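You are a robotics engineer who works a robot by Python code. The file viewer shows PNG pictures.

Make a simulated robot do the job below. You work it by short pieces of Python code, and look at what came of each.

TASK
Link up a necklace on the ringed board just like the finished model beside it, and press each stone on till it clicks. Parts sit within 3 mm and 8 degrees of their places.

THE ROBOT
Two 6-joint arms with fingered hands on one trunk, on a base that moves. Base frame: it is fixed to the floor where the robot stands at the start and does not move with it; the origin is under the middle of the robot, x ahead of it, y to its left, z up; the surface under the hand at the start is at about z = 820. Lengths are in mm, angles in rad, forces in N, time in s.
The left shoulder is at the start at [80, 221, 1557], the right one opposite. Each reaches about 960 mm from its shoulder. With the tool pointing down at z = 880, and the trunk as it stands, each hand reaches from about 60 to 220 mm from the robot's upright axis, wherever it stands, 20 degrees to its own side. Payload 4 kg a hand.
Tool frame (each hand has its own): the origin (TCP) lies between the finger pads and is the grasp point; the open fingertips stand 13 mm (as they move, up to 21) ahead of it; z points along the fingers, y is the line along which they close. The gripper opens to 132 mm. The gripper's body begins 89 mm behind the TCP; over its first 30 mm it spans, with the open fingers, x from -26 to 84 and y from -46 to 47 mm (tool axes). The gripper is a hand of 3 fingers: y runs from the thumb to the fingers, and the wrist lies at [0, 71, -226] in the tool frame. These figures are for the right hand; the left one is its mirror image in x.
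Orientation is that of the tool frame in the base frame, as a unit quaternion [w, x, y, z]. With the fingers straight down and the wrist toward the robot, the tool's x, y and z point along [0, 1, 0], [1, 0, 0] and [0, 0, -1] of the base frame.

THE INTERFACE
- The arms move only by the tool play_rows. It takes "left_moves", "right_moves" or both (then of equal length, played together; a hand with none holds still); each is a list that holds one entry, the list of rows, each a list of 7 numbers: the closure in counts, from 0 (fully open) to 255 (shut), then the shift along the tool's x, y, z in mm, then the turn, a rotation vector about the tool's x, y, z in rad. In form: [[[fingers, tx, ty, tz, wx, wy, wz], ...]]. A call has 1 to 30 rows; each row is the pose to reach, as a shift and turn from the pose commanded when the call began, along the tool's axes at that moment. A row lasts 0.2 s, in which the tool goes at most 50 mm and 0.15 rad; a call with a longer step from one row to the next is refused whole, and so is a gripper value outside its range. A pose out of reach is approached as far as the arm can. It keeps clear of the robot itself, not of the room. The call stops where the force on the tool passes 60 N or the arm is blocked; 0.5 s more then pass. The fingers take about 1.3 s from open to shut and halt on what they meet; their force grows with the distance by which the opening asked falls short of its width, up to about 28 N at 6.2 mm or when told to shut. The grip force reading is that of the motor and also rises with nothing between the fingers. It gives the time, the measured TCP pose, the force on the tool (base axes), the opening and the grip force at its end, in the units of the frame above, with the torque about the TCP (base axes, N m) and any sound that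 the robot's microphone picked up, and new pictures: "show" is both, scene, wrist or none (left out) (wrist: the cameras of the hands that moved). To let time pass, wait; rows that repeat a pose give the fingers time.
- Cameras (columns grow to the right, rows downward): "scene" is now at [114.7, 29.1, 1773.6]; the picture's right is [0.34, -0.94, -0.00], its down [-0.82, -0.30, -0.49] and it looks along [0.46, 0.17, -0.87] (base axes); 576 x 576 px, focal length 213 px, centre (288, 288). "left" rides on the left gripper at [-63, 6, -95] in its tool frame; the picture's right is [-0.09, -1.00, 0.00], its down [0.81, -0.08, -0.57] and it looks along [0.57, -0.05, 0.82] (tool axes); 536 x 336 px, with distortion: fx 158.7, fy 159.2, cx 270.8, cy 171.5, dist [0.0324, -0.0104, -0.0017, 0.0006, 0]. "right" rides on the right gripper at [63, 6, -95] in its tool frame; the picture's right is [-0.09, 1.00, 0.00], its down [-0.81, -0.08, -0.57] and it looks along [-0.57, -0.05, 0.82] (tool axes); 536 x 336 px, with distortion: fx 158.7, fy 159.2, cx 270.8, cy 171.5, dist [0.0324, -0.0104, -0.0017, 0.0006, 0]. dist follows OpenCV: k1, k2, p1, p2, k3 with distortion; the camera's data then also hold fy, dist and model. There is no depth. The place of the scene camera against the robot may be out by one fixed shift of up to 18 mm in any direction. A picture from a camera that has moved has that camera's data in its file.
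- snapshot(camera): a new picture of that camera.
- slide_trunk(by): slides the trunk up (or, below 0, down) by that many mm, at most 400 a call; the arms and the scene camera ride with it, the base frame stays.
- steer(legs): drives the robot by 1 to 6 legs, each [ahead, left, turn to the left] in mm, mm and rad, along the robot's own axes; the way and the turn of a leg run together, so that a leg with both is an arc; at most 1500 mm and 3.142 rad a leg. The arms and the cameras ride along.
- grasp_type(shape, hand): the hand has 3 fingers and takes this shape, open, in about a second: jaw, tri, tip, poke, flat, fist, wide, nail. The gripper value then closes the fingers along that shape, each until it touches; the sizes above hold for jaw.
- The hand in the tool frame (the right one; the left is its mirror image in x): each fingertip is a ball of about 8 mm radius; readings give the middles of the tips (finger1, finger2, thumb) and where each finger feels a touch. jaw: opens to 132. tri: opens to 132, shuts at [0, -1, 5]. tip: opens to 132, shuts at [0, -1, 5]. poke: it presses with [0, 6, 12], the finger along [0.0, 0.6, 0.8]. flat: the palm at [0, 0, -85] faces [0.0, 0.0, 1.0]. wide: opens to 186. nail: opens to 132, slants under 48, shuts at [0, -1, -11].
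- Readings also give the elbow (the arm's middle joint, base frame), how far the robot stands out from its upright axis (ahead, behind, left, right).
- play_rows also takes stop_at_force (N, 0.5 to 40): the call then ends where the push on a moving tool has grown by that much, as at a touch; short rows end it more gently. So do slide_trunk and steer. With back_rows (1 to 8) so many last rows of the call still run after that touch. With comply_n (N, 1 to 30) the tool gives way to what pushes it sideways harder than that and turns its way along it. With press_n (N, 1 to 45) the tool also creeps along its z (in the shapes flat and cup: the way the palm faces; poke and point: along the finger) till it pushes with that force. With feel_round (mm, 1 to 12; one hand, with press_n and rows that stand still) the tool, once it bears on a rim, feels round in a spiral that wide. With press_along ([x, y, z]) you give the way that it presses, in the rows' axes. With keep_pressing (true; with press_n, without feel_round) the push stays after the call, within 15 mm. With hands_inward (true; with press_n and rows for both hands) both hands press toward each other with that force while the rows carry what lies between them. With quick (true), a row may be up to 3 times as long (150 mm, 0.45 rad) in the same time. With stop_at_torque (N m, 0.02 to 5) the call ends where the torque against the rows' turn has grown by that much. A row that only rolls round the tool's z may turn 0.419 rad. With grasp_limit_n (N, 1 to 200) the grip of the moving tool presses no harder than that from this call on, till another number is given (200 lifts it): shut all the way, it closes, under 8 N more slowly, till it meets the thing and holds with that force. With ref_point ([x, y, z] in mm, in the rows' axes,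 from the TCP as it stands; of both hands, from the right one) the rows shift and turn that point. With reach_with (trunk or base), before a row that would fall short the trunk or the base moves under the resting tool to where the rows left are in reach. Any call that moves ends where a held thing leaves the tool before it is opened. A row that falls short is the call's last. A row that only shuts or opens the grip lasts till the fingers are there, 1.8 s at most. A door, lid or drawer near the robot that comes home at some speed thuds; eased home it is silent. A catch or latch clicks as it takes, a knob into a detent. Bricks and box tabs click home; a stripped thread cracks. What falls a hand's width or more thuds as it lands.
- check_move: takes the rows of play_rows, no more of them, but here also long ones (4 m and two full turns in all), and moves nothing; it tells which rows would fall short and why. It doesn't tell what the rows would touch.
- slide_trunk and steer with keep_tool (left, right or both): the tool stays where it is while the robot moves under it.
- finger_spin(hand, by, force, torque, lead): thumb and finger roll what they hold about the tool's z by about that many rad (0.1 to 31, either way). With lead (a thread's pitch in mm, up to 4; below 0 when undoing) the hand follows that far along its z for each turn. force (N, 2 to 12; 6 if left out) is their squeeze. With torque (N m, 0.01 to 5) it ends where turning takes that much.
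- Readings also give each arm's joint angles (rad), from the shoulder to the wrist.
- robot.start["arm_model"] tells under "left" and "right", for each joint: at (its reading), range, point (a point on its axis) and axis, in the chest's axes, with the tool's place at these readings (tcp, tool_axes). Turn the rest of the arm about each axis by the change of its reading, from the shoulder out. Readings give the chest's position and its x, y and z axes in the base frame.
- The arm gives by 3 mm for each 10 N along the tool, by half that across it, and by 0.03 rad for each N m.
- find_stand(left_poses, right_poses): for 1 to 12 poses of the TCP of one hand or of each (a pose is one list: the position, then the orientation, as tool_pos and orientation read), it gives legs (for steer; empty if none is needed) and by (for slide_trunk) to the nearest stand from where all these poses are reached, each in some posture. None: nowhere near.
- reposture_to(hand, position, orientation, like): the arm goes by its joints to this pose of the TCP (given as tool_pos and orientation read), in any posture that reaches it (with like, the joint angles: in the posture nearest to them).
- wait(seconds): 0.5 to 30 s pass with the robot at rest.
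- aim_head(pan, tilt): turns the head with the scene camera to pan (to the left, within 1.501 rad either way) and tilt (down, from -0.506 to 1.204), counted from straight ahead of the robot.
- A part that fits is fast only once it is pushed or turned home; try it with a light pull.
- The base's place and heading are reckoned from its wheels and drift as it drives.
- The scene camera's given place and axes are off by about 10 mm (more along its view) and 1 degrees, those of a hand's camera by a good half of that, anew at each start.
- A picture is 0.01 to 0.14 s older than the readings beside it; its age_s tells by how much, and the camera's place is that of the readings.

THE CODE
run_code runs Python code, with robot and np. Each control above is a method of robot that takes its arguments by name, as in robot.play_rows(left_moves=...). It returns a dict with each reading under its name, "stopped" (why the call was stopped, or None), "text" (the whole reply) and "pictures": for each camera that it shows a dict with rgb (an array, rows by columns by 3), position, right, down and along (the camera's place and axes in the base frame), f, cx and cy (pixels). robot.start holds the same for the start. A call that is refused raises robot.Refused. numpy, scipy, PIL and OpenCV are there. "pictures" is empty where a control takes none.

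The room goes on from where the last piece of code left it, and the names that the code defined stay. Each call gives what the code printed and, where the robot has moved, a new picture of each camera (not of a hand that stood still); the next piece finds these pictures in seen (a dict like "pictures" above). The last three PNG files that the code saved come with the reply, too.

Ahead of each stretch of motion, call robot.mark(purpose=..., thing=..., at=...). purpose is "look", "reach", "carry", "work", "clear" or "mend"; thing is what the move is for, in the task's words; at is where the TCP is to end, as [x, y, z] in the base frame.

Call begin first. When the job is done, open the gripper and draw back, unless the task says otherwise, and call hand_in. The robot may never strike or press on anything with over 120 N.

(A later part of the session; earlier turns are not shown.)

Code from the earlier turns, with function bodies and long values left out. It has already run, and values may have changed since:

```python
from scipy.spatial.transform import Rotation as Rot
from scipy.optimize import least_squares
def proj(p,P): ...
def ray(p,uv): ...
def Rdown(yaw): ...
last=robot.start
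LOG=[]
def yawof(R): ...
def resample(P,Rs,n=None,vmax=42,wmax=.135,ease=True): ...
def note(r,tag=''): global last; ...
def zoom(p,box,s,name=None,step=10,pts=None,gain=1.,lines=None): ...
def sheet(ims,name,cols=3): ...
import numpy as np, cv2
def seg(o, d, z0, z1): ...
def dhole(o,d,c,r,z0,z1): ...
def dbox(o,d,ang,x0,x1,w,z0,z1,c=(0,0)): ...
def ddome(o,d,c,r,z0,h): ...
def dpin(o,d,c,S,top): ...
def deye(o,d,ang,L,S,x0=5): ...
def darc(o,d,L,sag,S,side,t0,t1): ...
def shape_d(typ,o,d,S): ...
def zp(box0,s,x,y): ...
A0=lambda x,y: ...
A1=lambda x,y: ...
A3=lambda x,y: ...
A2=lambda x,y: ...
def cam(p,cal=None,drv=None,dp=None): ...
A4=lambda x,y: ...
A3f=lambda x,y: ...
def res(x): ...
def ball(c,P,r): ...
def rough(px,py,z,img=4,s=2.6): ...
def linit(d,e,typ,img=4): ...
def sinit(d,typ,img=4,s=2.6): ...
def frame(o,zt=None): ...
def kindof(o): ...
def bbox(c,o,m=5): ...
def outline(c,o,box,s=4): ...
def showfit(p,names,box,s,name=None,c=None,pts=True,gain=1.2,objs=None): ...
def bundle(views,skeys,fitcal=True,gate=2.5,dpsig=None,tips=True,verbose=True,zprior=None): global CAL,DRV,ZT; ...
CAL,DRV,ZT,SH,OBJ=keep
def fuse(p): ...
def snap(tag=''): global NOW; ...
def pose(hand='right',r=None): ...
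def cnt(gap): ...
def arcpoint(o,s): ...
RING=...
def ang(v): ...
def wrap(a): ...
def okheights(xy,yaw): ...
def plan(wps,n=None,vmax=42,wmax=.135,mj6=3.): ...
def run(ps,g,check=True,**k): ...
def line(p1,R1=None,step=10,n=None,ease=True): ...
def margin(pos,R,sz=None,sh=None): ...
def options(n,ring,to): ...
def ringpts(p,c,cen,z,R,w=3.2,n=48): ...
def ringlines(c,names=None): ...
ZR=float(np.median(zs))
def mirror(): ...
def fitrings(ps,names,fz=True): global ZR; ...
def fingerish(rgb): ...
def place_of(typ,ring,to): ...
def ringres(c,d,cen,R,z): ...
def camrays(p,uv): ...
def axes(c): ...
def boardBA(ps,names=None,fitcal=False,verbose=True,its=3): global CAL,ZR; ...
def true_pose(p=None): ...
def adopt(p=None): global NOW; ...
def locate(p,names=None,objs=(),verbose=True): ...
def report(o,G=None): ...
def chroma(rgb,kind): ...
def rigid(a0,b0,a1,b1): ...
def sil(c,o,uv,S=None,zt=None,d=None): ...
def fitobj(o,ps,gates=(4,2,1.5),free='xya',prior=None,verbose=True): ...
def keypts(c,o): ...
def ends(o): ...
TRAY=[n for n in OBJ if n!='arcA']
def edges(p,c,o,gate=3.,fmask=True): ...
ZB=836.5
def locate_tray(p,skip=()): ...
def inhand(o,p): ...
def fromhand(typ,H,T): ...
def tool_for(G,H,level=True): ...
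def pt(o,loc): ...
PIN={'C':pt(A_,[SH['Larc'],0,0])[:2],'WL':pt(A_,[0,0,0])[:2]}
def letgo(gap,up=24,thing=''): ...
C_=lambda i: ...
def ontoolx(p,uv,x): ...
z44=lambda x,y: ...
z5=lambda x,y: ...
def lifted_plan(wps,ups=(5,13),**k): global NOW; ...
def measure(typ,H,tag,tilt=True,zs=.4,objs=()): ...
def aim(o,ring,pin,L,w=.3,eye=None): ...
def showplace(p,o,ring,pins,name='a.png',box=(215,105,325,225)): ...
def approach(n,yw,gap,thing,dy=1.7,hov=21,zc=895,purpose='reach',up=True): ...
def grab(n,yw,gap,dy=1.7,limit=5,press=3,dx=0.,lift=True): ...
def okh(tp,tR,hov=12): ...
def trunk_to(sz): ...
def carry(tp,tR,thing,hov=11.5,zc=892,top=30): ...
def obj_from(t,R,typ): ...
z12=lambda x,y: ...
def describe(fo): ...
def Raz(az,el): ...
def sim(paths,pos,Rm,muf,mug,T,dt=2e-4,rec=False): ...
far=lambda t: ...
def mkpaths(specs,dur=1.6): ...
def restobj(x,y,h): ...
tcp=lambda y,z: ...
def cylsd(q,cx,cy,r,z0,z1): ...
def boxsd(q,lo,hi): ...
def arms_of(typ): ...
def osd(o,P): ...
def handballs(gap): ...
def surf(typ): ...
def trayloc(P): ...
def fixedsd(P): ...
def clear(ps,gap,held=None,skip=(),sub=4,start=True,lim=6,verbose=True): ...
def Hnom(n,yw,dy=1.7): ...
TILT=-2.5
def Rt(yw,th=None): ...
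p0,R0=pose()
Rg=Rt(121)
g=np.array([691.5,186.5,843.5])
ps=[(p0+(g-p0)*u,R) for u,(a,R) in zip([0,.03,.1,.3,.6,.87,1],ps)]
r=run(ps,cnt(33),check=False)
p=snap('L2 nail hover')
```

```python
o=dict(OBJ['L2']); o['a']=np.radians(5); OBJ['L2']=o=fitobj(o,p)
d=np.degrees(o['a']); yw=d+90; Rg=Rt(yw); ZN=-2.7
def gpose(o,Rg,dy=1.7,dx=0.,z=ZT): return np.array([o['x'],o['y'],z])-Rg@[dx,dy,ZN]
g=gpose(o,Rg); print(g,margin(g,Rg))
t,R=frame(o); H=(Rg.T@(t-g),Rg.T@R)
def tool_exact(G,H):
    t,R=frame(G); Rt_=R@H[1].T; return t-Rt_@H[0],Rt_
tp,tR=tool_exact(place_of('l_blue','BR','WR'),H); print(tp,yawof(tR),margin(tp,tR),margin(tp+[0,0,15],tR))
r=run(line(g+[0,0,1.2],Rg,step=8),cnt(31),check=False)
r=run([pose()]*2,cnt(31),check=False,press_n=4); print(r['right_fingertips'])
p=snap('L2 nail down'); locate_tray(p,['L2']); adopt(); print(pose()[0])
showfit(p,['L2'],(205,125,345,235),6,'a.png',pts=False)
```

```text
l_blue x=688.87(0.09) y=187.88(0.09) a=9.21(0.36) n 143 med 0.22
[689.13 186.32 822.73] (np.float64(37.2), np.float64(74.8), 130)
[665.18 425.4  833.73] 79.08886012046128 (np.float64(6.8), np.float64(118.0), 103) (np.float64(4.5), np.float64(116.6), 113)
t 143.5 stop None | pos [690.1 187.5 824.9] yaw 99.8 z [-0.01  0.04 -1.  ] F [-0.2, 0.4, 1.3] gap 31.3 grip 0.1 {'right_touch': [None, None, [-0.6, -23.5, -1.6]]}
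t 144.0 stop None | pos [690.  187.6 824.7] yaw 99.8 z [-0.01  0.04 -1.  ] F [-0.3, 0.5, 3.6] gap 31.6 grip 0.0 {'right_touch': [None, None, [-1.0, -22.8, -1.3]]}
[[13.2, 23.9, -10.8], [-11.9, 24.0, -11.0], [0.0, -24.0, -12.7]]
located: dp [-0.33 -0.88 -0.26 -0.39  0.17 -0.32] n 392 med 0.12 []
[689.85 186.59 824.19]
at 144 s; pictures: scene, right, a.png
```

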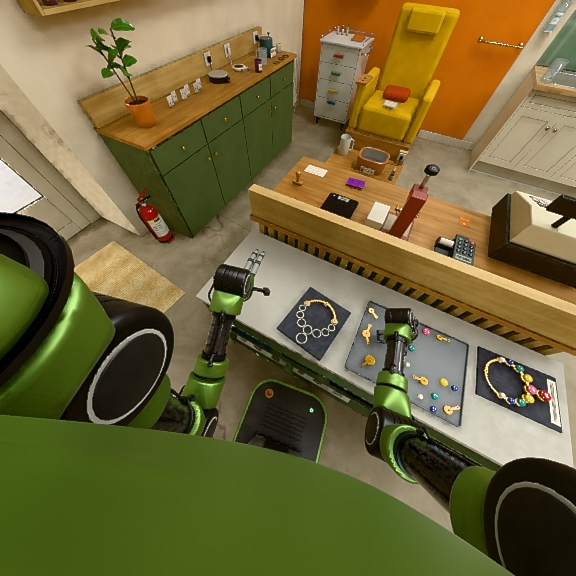

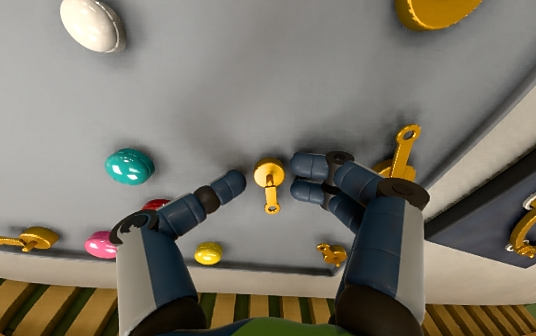

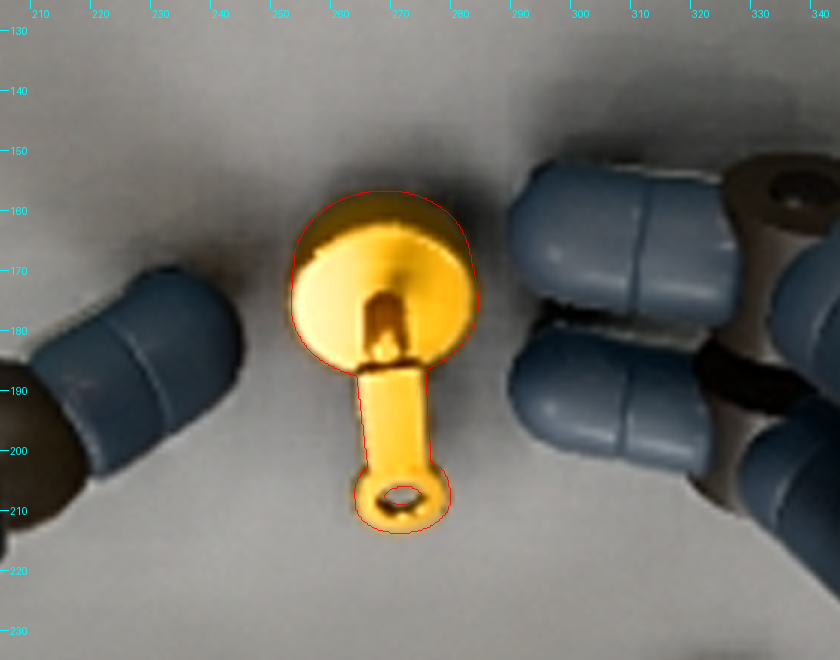

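```python
TILT=0.; Rg=Rt(yw); p0,R0=pose()
g=gpose(OBJ['L2'],Rg); g[2]=p0[2]-1.2
r=run([(g,Rg)]*2,cnt(31),check=False,press_n=4); print(r['right_fingertips'])
r=run([pose()]*3,255,check=False,press_n=4,grasp_limit_n=4)
if r['right_grasp_force']<3: r=run([pose()]*2,255,check=False,press_n=4)
print(r['right_fingertips'])
p=snap('L2 nail shut'); locate_tray(p,['L2']); adopt(); print(pose()[0])
o=fitobj(OBJ['L2'],p); H=inhand(o,p); print(H[0])
c=cam(p,dp=p['dp']); T=pose()
zoom(p,(215,130,335,230),8,'a.png',gain=1.4,lines=outline(c,o,(215,130,335,230)),pts=proj(c,T[0]+np.array(r['right_fingertips'])@T[1].T))
```

```text
t 144.7 stop None | pos [690.4 187.2 823.1] yaw 99.1 z [-0. -0. -1.] F [0.6, -1.1, 3.2] gap 31.6 grip 0.1 {'right_touch': [None, None, [-0.9, -24.2, -1.3]]}
[[13.2, 23.9, -10.8], [-11.9, 24.0, -11.0], [0.0, -24.0, -12.7]]
t 146.2 stop None | pos [689.8 187.2 821.9] yaw 98.9 z [-0.01 -0.   -1.  ] F [-1.0, -0.2, 3.4] gap 16.7 grip 4.1 {'right_touch': [[6.9, 9.8, -7.3], [-7.1, 10.0, -7.1], [-0.4, -12.1, -8.2]]}
[[12.3, 16.2, -11.0], [-11.9, 15.1, -10.9], [0.0, -17.2, -13.1]]
located: dp [-0.92 -1.32  0.69 -0.98  1.02 -1.19] n 409 med 0.12 []
[688.59 186.73 822.53]
l_blue x=688.64(0.12) y=188.13(0.14) a=9.10(0.41) n 136 med 0.25
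[-0.26  1.38 -2.97]
at 146 s; pictures: scene, right, a.png
```

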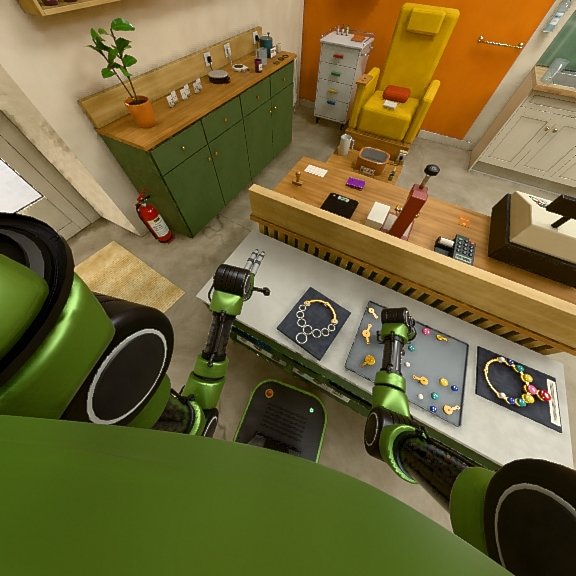

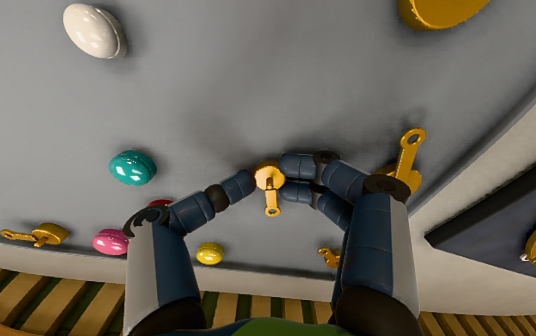

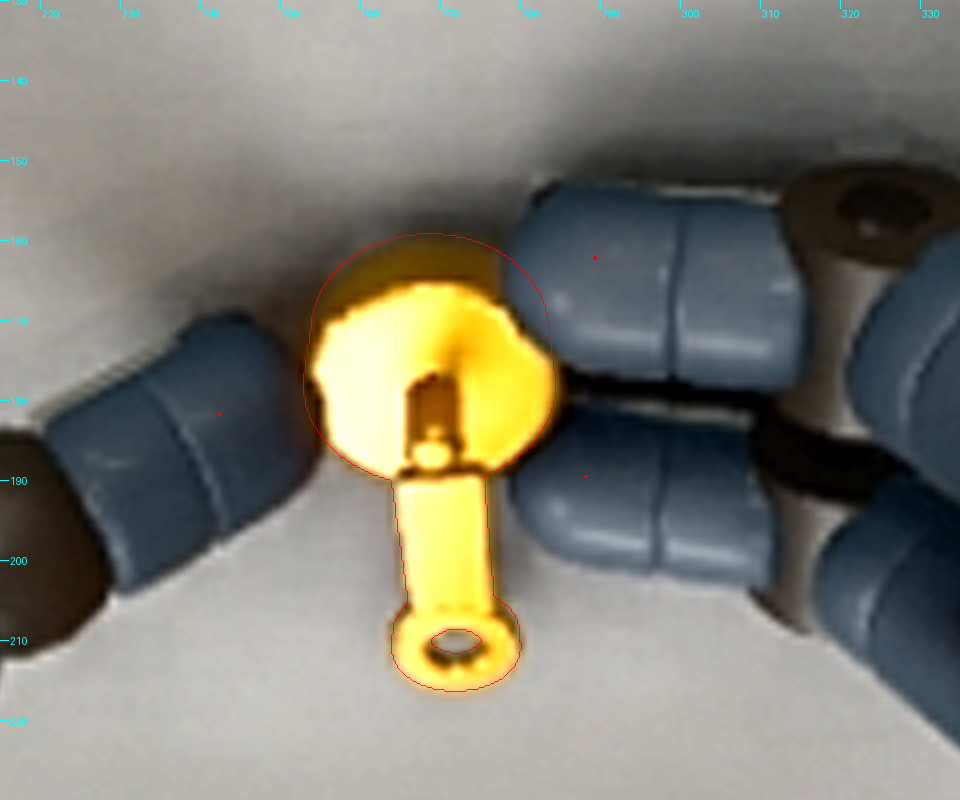

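```python
p0,R0=pose(); r=run([(p0+[0,0,z],R0) for z in (3,8.5)],255,check=False); print(r['right_fingertips'])
p2=snap('L2 nail lifted'); locate_tray(p2,['L2']); adopt(); print(pose()[0])
box=(225,145,315,225)
sheet([showfit(p,[o],box,7.5,pts=False,gain=1.2),showfit(p2,[fromhand('l_blue',H,pose())],box,7.5,pts=False,gain=1.2)],'a.png')
```

```text
t 147.0 stop None | pos [689.6 186.9 829.8] yaw 99.1 z [-0.01  0.   -1.  ] F [0.5, -0.1, 0.5] gap 16.0 grip 4.1 {'right_touch': [[6.3, 10.0, -8.1], [-7.6, 9.5, -7.4], [0.6, -10.7, -10.3]]}
[[12.3, 16.2, -11.0], [-11.9, 15.1, -10.9], [0.0, -17.2, -13.1]]
located: dp [-0.06 -1.33 -0.35 -0.59  1.11 -0.7 ] n 391 med 0.12 []
[689.33 186.42 828.85]
at 147 s; pictures: scene, right, a.png
```

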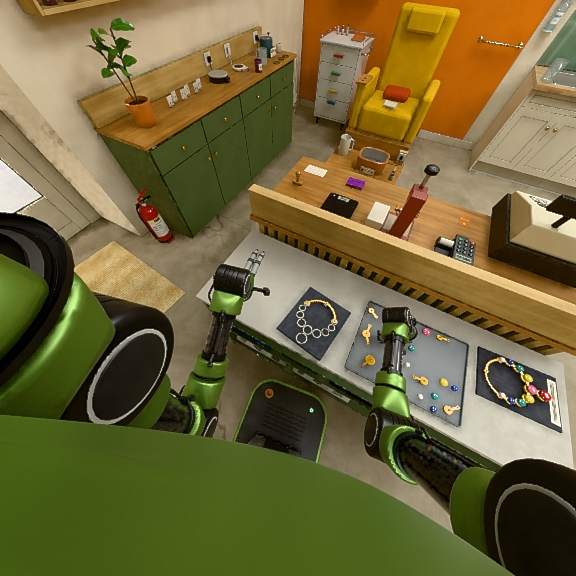

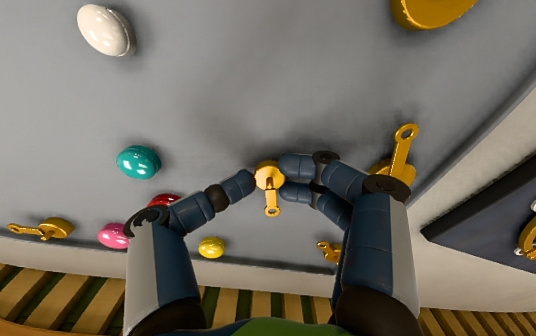

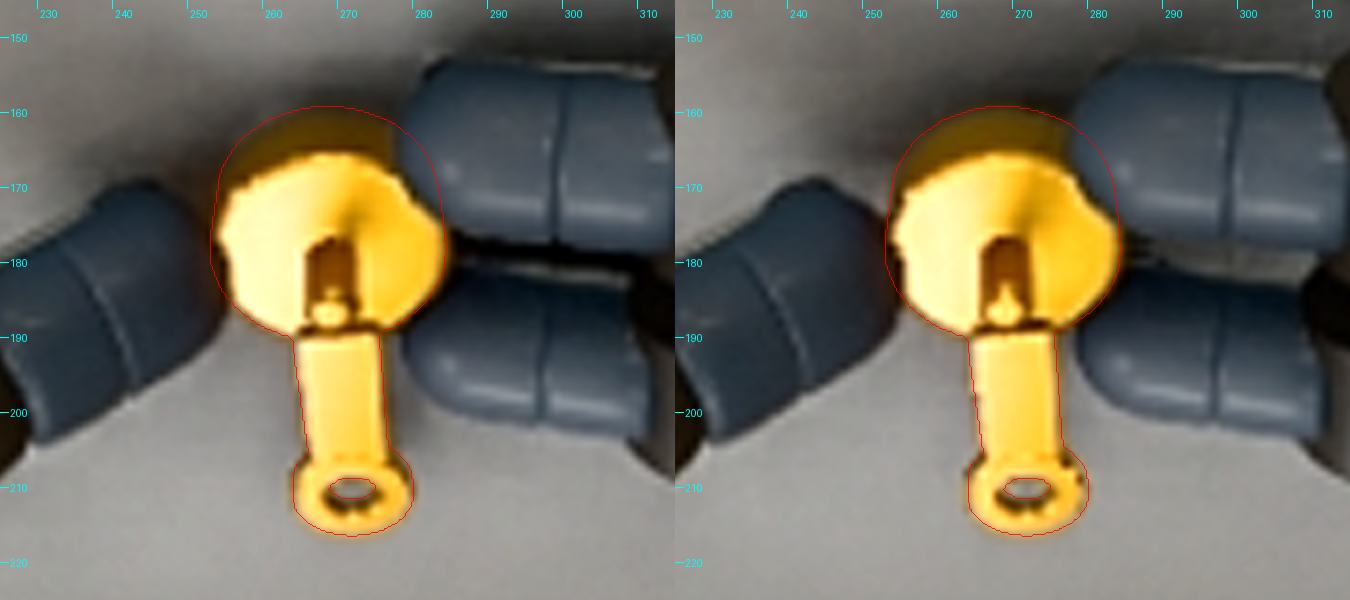

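```python
r=note(robot.wait(seconds=3)); print(r['right_fingertips'])
p3=snap('L2 nail waited'); p3['dp']=p2['dp']; p3['T']=p2['T']; adopt(p2)
def shiftof(a,b,box):
    x0,y0,x1,y1=box; f=lambda q:(q['rgb'][y0:y1,x0:x1,0].astype(np.float32)-q['rgb'][y0:y1,x0:x1,2])
    M=np.eye(2,3,dtype=np.float32); cv2.findTransformECC(f(a),f(b),M,cv2.MOTION_TRANSLATION,(3,60,1e-5),None,1); return M[:,2].round(2)
for bx in ((252,157,286,192),(260,195,284,220)): print(shiftof(p,p2,bx),shiftof(p2,p3,bx))
print('jaw, first try',shiftof(LOG[33],LOG[34],(252,146,286,180)),shiftof(LOG[33],LOG[34],(266,184,290,204)))
print('arcA',shiftof(LOG[8],LOG[9],(255,190,290,225)),shiftof(LOG[9],LOG[10],(255,190,290,225)))
```

```text
t 150.0 stop None | pos [689.6 186.6 830.2] yaw 99.1 z [-0.  0. -1.] F [-0.5, 1.1, -0.8] gap 16.0 grip 3.7 {'right_touch': [[6.7, 10.3, -7.8], [-6.6, 10.2, -7.5], [1.2, -9.9, -10.2]]}
[[12.3, 16.2, -11.0], [-11.9, 15.1, -10.9], [0.0, -17.2, -13.1]]
[-0.25 -0.27] [ 0.01 -0.03]
[-0.18 -0.12] [-0.01 -0.  ]
jaw, first try [0.14 0.03] [ 0.1 -0.1]
arcA [-0.39 -0.52] [-0.34 -0.88]
at 150 s; pictures: scene
```

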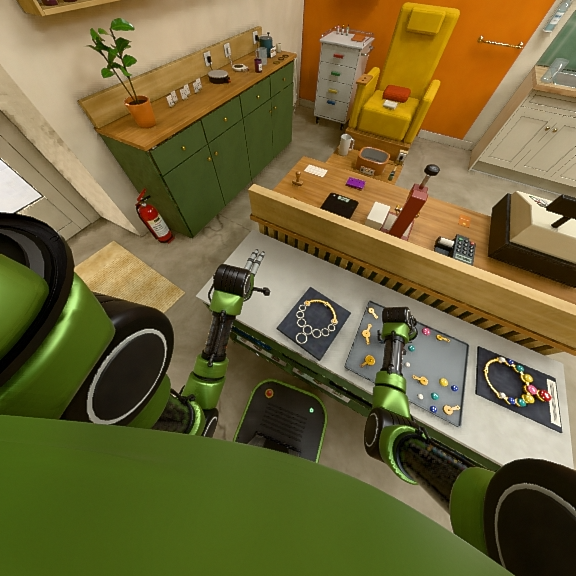

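```python
c=cam(p,dp=p['dp']); T=true_pose(p); oc=(c['position']-T[0])@T[1]
def onx(uv,x):
    d=np.ravel(ray(c,np.array([uv],float)))@T[1]; return (oc+d*(x-oc[0])/d[0]).round(1)
print('f1 cap',onx((322,156),21.5),'f2 cap',onx((313,187),-2.5),'f1 band',onx((295.5,166),12),'f2 band',onx((293,191),-12),'thumb knuckle',onx((214,197),0),'thumb band',onx((237,185),0),'f1 next',onx((378,184),22),'th next',onx((160,217),10))
zoom(p,(130,130,420,280),4,'a.png',gain=1.8)
```

```text
f1 cap [ 21.5  33.8 -21.2] f2 cap [ -2.5  30.7 -20.2] f1 band [ 12.   19.6 -15.4] f2 band [-12.   18.4 -12.6] thumb knuckle [  0.  -33.7 -26.6] thumb band [  0.  -20.6 -16.1] f1 next [ 22.   49.9 -48.1] th next [ 10.  -50.9 -48.9]
at 150 s; pictures: a.png
```

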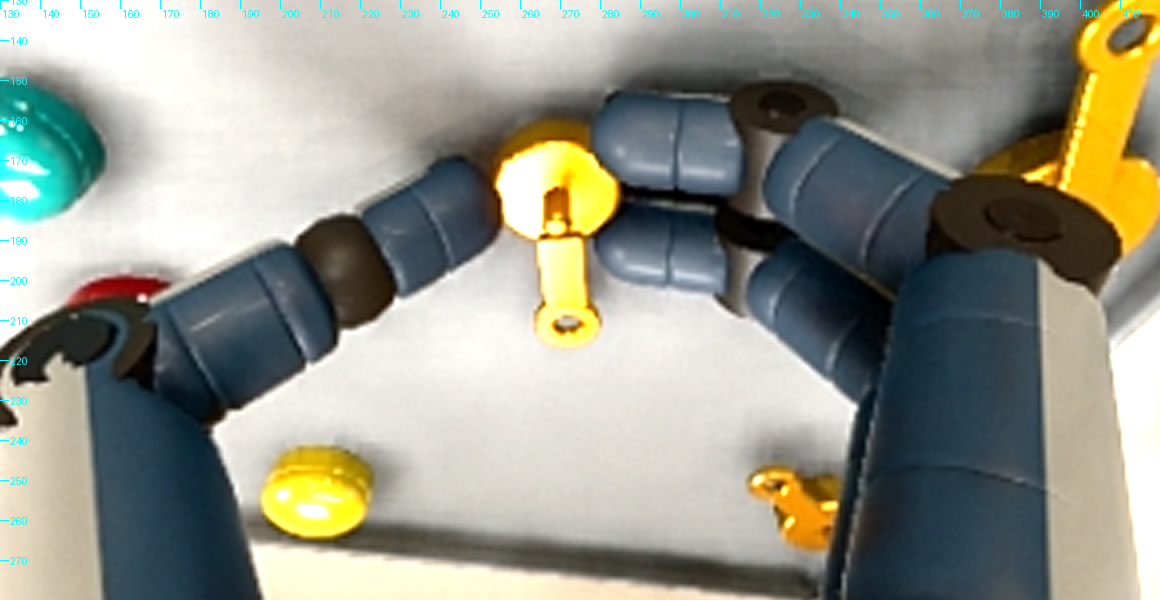

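```python
SHAPE=['nail']
def handballs(gap):
    if SHAPE[0]=='jaw':
        y=gap/2+8.7; L=np.array([0,7,14,21,30.]); rr=np.array([8,8,8.3,8.6,10.5])
        return np.array([[x,s*(y+.5*l),z-.866*l] for x,s,z in((12,1,5.3),(-12,1,5.3),(0,-1,4)) for l in L]),np.tile(rr,3)
    y=gap/2+8.2; F=[(0,-11),(5.6,-14.2),(11,-17.4),(16.7,-20.7),(25,-34)]; Th=[(0,-11.7),(5.5,-17),(11,-22),(16.5,-26.6),(25,-38)]
    return np.array([[x,y+a,z] for x in(12,-12) for a,z in F]+[[0,-y-a,z] for a,z in Th]),np.tile([8,8,8.3,10,9.5],3)
def fmt(out): return {k:(v[0],float(v[1])) for k,v in out.items()}
def lowcarry(tp,tR,H,typ,name,via,hov=11.5,vmax=30,go=True,thing='',purpose='carry',gap=None):
    p0,R0=pose(); y1=yawof(tR)
    ps=plan(via+[(tp+[0,0,hov],y1)],mj6=2.,wmax=.13,vmax=vmax)
    print(len(ps),'rows',fmt(clear(ps,gap or last['right_finger_gap'],(typ,H),skip=[name],verbose=False)))
    if go:
        robot.mark(purpose=purpose,thing=thing,at=list(tp)); return run(ps,255)
    return ps
H=inhand(o,p); G=place_of('l_blue','BR','WR'); tp,tR=tool_for(G,H); print(tp,yawof(tR),H[0])
via=[((688,205,843),None),((680,270,850),None),((668,380,850),yawof(tR)),((tp[0],tp[1]-12,848),yawof(tR))]
ps=lowcarry(tp,tR,H,'l_blue','L2',via,go=False)
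out=clear(ps[2:],16,('l_blue',H),skip=['L2'],start=False,verbose=False)
if min(v[0] for v in out.values())>2.4 if out else True:
    r=lowcarry(tp,tR,H,'l_blue','L2',via,thing='blue link')
    TRAY.remove('L2')
    p,o,H2=measure('l_blue',H,'L2 over BR'); showplace(p,o,'BR',['WR'],box=(215,125,325,235))
```

```text
[664.97 425.65 833.53] 79.02902176401442 [-0.26  1.38 -2.97]
10 rows {'hand-arcB': (5.5, 8.5), 'held-arcB': (2.9, 10.0)}
10 rows {'hand-arcB': (5.5, 8.5), 'held-arcB': (2.9, 10.0)}
ik err max 0.2 qmin [-0.54  0.04  0.    1.3  -0.7  -1.94 -1.65] qmax [-0.01  0.19  0.    1.5  -0.55 -1.44 -0.95] end [-0.54  0.19  0.    1.3  -0.55 -1.94 -0.95]
t 152.5 stop None | pos [665.9 426.7 846.9] yaw 78.7 z [ 0.   -0.01 -1.  ] F [0.5, 0.0, 0.5] gap 16.0 grip 3.7 {'right_touch': [[6.9, 10.1, -6.9], [-7.6, 9.6, -6.8], [0.3, -9.6, -11.4]]}
located: dp [ 0.   -0.75  0.18  0.43  0.46 -0.2 ] n 215 med 0.07 ['BL', 'TL', 'YL', 'P', 'YR', 'TR']
l_blue x=665.43(0.28) y=427.86(0.25) a=-11.62(0.59) z=849.62(0.39) tx=-1.23(1.80) ty=-3.22(0.67) n 79 med 0.30
  origin [665.43 427.86 849.62] end [695.97 421.59 851.48] dir -11.6 roll -0.6 pitch 3.4
  in hand [ 0.55  0.91 -3.08] arm -179.6
at 152 s; pictures: scene, right, a.png
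```

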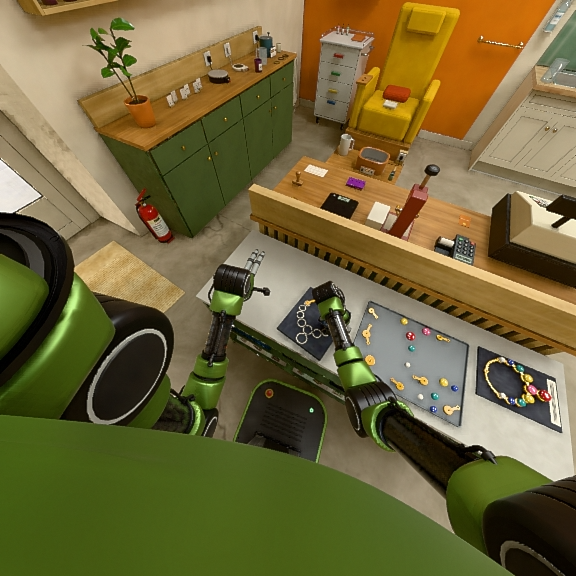

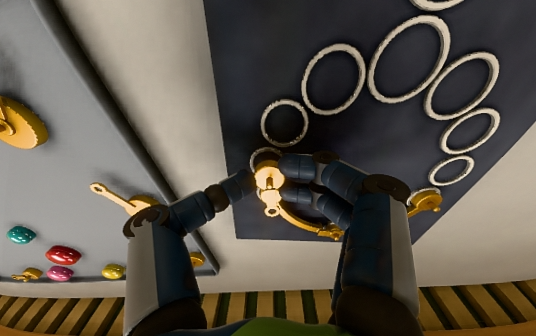

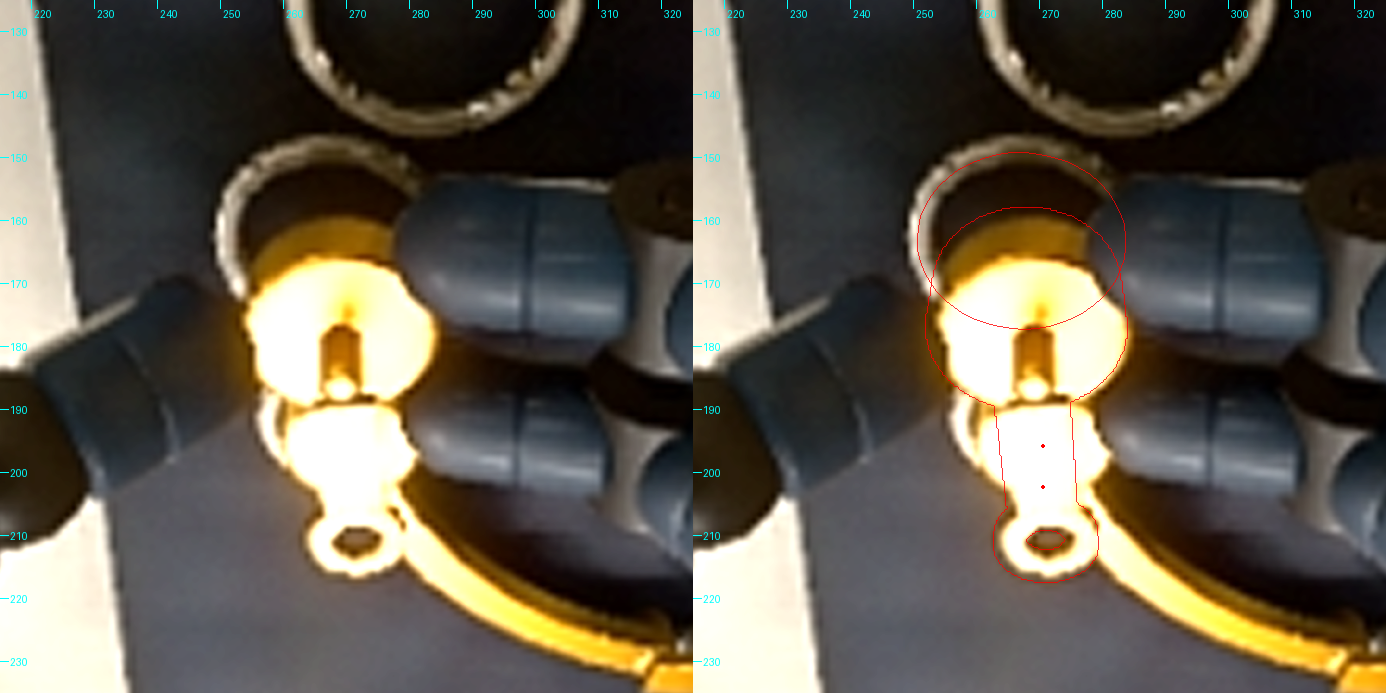

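```python
o0=fromhand('l_blue',H,pose()); o0['e']=.3; report(o0)
o1=fitobj(o0,p,gates=(2,1.3),free='xyae'); report(o1); print(inhand(o1,p)[0])
o1=dict(o0); sh=pose()[1]@[0,-.4,0]; o1['x']+=sh[0]; o1['y']+=sh[1]
pa,Ra=aim(o1,RING['BR'],PIN['WR'],SH['Lblue']); print(pa-pose()[0],yawof(Ra)-yawof(pose()[1]))
showplace(p,o1,'BR',['WR'],box=(230,140,310,225))
```

```text
origin [666.31 428.16 849.51] end [696.95 422.12 849.74] dir -11.2 roll -0.5 pitch 0.4
l_blue x=666.36(0.15) y=428.02(0.18) a=-11.43(0.54) e=1.15(0.13) n 71 med 0.27
  origin [666.36 428.02 849.51] end [696.98 421.83 849.74] dir -11.4 roll -0.5 pitch 0.4
[-0.34  1.25 -2.97]
  disc off [0.74 0.83] eye off [1.93 0.33] disc z 13.0 eye z 21.9 misfit -1.26
[-1.11 -0.77  0.  ] 0.5092362235813539
at 152 s; pictures: a.png
```

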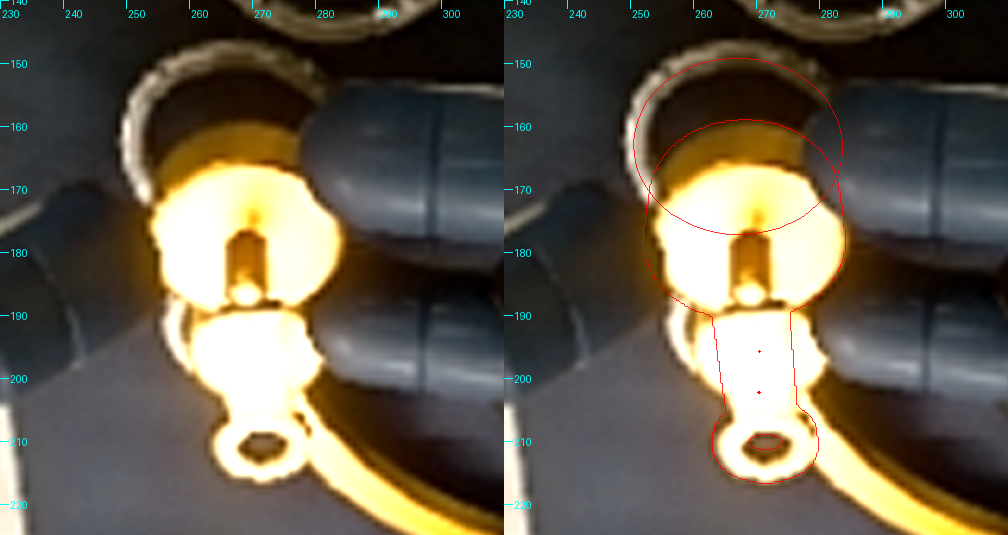

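```python
def lower(o,pa,Ra,zend=0.,f=2.5,n=5):
    p0,R0=pose(); dz=pt(o,[0,0,0])[2]-ZB-zend+.8
    us=np.array([.12,.36,.62,.84,1.]) if n==5 else np.linspace(0,1,n+1)[1:]
    ps=[(np.r_[pa[:2],p0[2]-dz*u],Ra) for u in us]
    return run(ps,255,check=False,stop_at_force=f)
H1=inhand(o1,p)
r=lower(o1,pa,Ra)
p=snap('L2 down'); locate(p); adopt(); o=fromhand('l_blue',H1,pose()); o['e']=.3; report(o)
showplace(p,o,'BR',['WR'],box=(230,140,310,225))
```

```text
t 154.1 stop stopped in row 5 (right hand): the force on the tool changed by as much as was asked; the commanded pose now lies on the row's line, as far along as the tool got | pos [664.6 426.1 836.4] yaw 79.4 z [-0. -0. -1.] F [0.9, 0.0, -0.1] gap 15.9 grip 2.8 {'right_touch': [[6.9, 10.0, -5.7], [-7.3, 9.0, -6.4], [0.5, -10.4, -9.8]]}
  >> ["stopped in row 5 (right hand): the force on the tool changed by as much as was asked; the commanded pose now lies on the row's line, as far along as the tool got"]
located: dp [ 0.47  0.68  0.5  -0.22  0.64 -0.65] n 220 med 0.08 ['BL', 'TL', 'YL', 'P', 'YR', 'TR']
  origin [665.37 427.84 839.55] end [696.08 422.15 839.64] dir -10.5 roll -0.2 pitch 0.2
at 154 s; pictures: scene, right, a.png
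```

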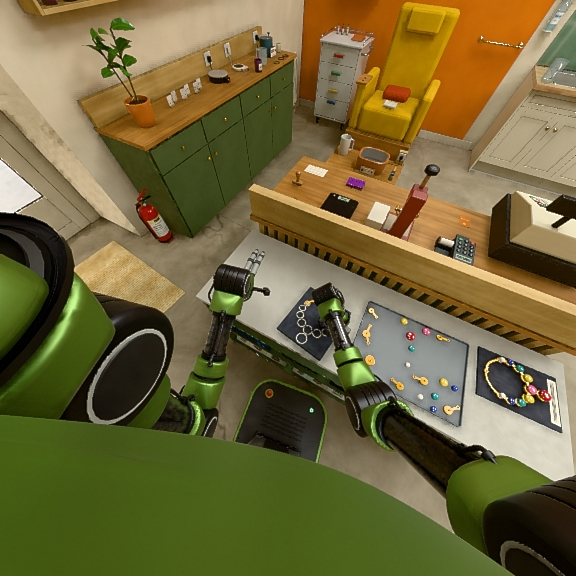

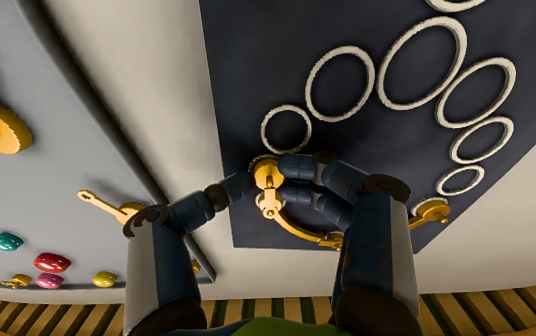

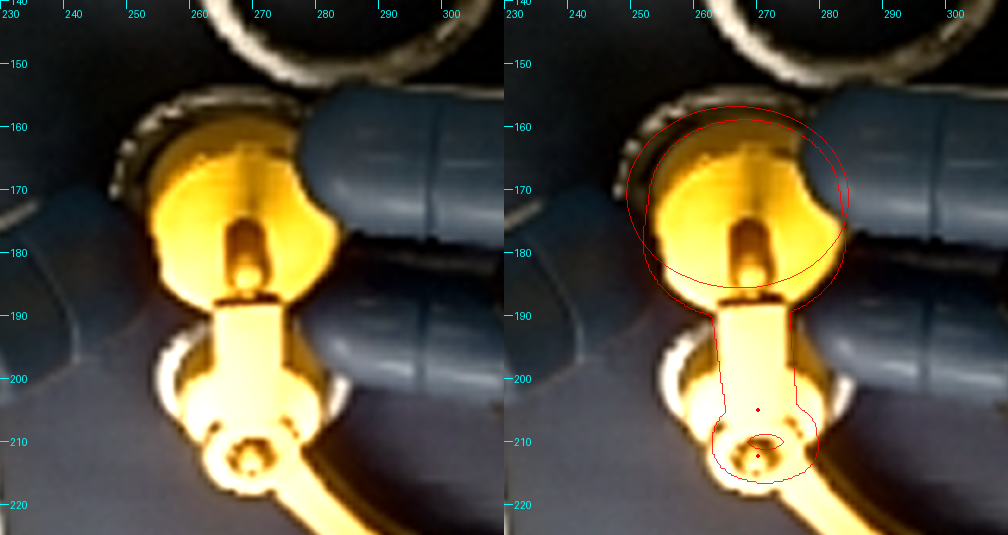

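```python
o['e']=.0
o2=fitobj(o,p,gates=(3,2,1.3),free='xyazuv',prior=dict(z=(o['z']-.5,1.),u=(0,.08),v=(0,.15))); report(o2)
pa,Ra=aim(o2,RING['BR'],PIN['WR'],SH['Lblue'])
c=cam(p,dp=p['dp']); box=(235,145,305,225)
zoom(p,box,11,'a.png',gain=1.2,lines=outline(c,o2,box)+[proj(c,[np.r_[RING['BR']+rr*np.array([np.cos(a),np.sin(a)]),ZR] for a in np.linspace(0,6.3,50)]) for rr in (12.05,14.6)],pts=proj(c,[pt(o2,[0,0,17]),pt(o2,[0,0,8.3]),pt(o2,[31.2,0,10.7])]))
```

```text
l_blue x=665.33(0.52) y=427.64(0.38) a=-7.11(1.73) z=839.16(0.61) tx=-2.69(2.79) ty=-9.01(1.32) n 80 med 0.32
  origin [665.33 427.64 839.16] end [695.93 423.89 844.2 ] dir -7.0 roll -1.6 pitch 9.3
  disc off [-0.39  0.75] eye off [-0.45  2.84] disc z 2.7 eye z 16.3 misfit 0.38
at 154 s; pictures: a.png
```

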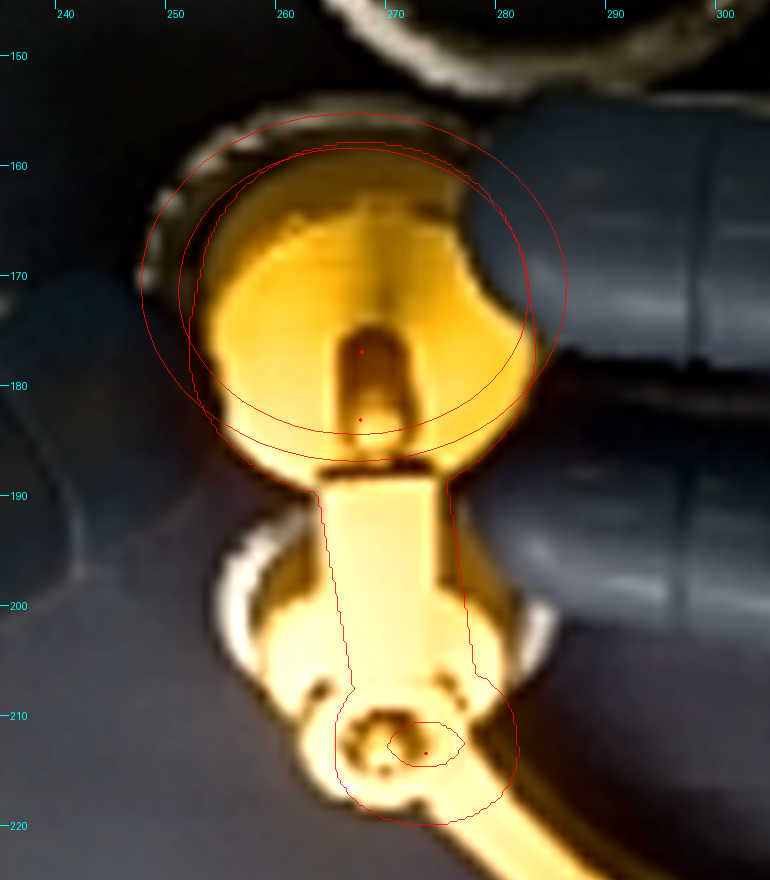

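```python
def manfit(p,o,circ=(),pts=(),prior=None,free=('x','y','z','a','tx','ty')):
    """circ: (local centre, radius, pixels on that circle); pts: (local point, pixel)"""
    c=cam(p,dp=p['dp']); o=dict(o); th=np.linspace(0,2*np.pi,360); prior=prior or {}
    for k in free: o.setdefault(k,0.)
    def f(x):
        q=dict(o); q.update(zip(free,x)); t,R=frame(q); r=[]
        for cen,rad,uv in circ:
            C=proj(c,t+(np.array(cen)+np.stack([rad*np.cos(th),rad*np.sin(th),0*th],1))@R.T); m_=C.mean(0)
            for u in np.array(uv,float):
                i=np.linalg.norm(C-u,axis=1).argmin(); tg=C[(i+1)%359]-C[i-1]; r.append(np.cross(np.r_[tg/np.linalg.norm(tg),0],np.r_[u-C[i],0])[2])
        for L,u in pts: r+=list(np.ravel(proj(c,(t+R@np.array(L,float))[None]))-u)
        return np.r_[np.array(r)/.4,[(q[k]-m)/s for k,(m,s) in prior.items()]]
    s=least_squares(f,[o[k] for k in free],x_scale=[1 if len(k)==1 and k!='a' else .03 for k in free]); o.update(zip(free,s.x)); print('rms',np.sqrt(np.mean(s.fun**2))*.4)
    return o
om=manfit(p,o,circ=[((0,0,8.3),11.1,[(254,176),(256,169.5),(262,165),(269,163.7),(283.3,177),(281,183.5),(277,187.5),(260,187.3),(256,183.5)]),((0,0,0),11.2,[(260,161),(266,159),(272,159.2)])],
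   pts=[((0,0,8.3),(269,177)),((0,0,16.5),(269.3,183.8)),((31.2,0,10.7),(269.7,212.3))],prior=dict(z=(839.3,.8)))
report(om); pa,Ra=aim(om,RING['BR'],PIN['WR'],SH['Lblue'])
zoom(p,box,11,'a.png',gain=1.1,lines=outline(c,om,box))
```

```text
rms 0.40541569029007757
  origin [666.64 427.48 837.23] end [696.72 419.83 840.68] dir -14.3 roll -3.1 pitch 6.3
  disc off [1.01 0.64] eye off [ 0.94 -0.91] disc z 0.7 eye z 12.8 misfit -0.25
at 154 s; pictures: a.png
```

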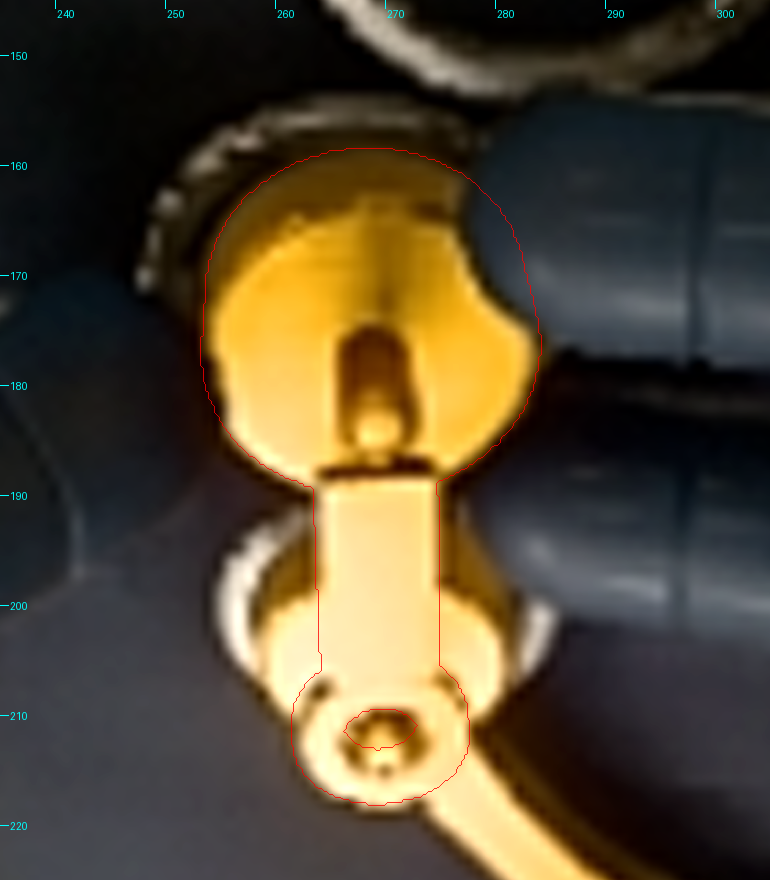

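```python
p0,R0=pose()
r=run([(p0+[-.1,-.9,.3],R0),(p0+[-.1,-.9,-1.2],R0),(p0+[-.1,-.9,-2.8],R0)],255,check=False,stop_at_force=3.5)
p=snap('L2 down2'); locate(p); adopt(); print(pose()[0]-p0)
c=cam(p,dp=p['dp'])
zoom(p,box,11,'a.png',gain=1.1,lines=outline(c,place_of('l_blue','BR','WR'),box))
```

```text
t 155.5 stop stopped in row 3 (right hand): the force on the tool changed by as much as was asked; the commanded pose now lies on the row's line, as far along as the tool got | pos [664.9 424.8 836.4] yaw 79.4 z [-0. -0. -1.] F [0.0, -0.4, 1.1] gap 15.7 grip 3.4 {'right_touch': [[7.1, 10.2, -6.2], [-8.4, 9.9, -5.9], [1.5, -10.0, -10.0]]}
  >> ["stopped in row 3 (right hand): the force on the tool changed by as much as was asked; the commanded pose now lies on the row's line, as far along as the tool got"]
located: dp [-0.03  0.3  -0.07 -0.2   0.53 -0.51] n 223 med 0.08 ['BL', 'TL', 'YL', 'P', 'YR', 'TR']
[ 0.26 -0.62 -1.21]
at 156 s; pictures: scene, a.png
```

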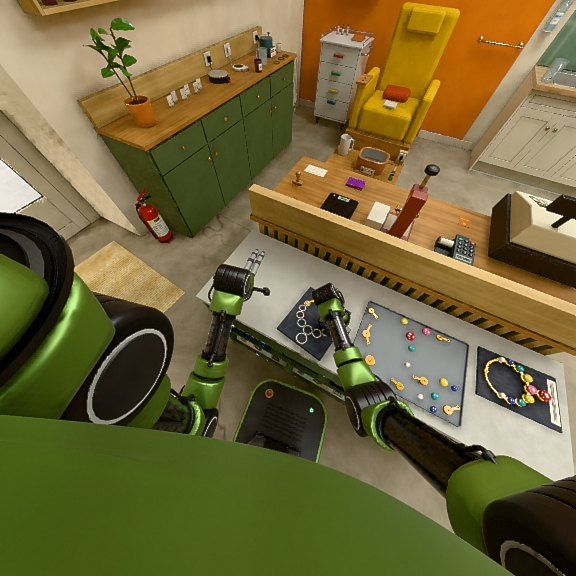

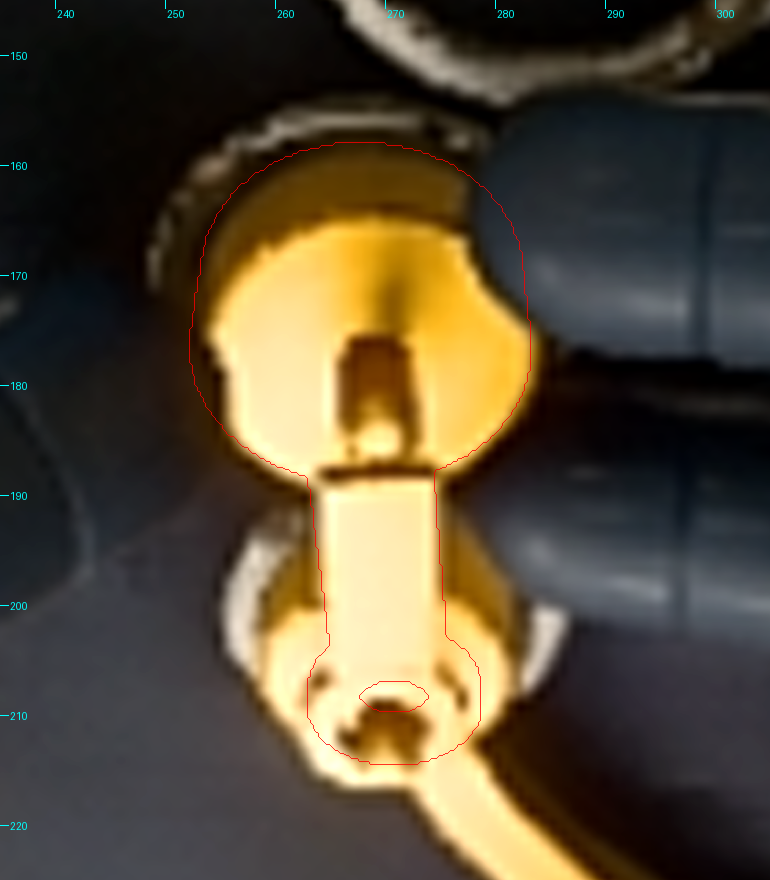

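```python
def letgo2(gap,up=22,thing=''):
    p0,R0=pose(); robot.mark(purpose='clear',thing=thing,at=list(p0+[0,0,up]))
    return run([(p0+[0,0,.3],R0),(p0+[0,0,1.2],R0),(p0+[0,0,up*.4],R0),(p0+[0,0,up],R0)],cnt(gap),check=False)
r=letgo2(26,thing='blue link')
p=snap('L2 released'); locate(p); adopt()
G=place_of('l_blue','BR','WR'); G['e']=.2
o=fitobj(G,p,gates=(2,1.3)); report(o)
showplace(p,G,'BR',['WR'],box=(230,130,310,215))
```

```text
t 157.4 stop None | pos [664.2 424.8 858.4] yaw 79.4 z [-0. -0. -1.] F [0.5, 0.0, 0.2] gap 25.5 grip 0.1 {}
located: dp [ 0.39 -0.08 -0.46  0.05  0.83 -0.3 ] n 220 med 0.09 ['BL', 'TL', 'YL', 'P', 'YR', 'TR']
l_blue x=665.28(0.19) y=427.13(0.20) a=-9.34(0.59) n 91 med 0.33
  origin [665.28 427.13 836.5 ] end [696.1  422.06 836.5 ] dir -9.3 roll 0.0 pitch -0.0
at 157 s; pictures: scene, right, a.png
```

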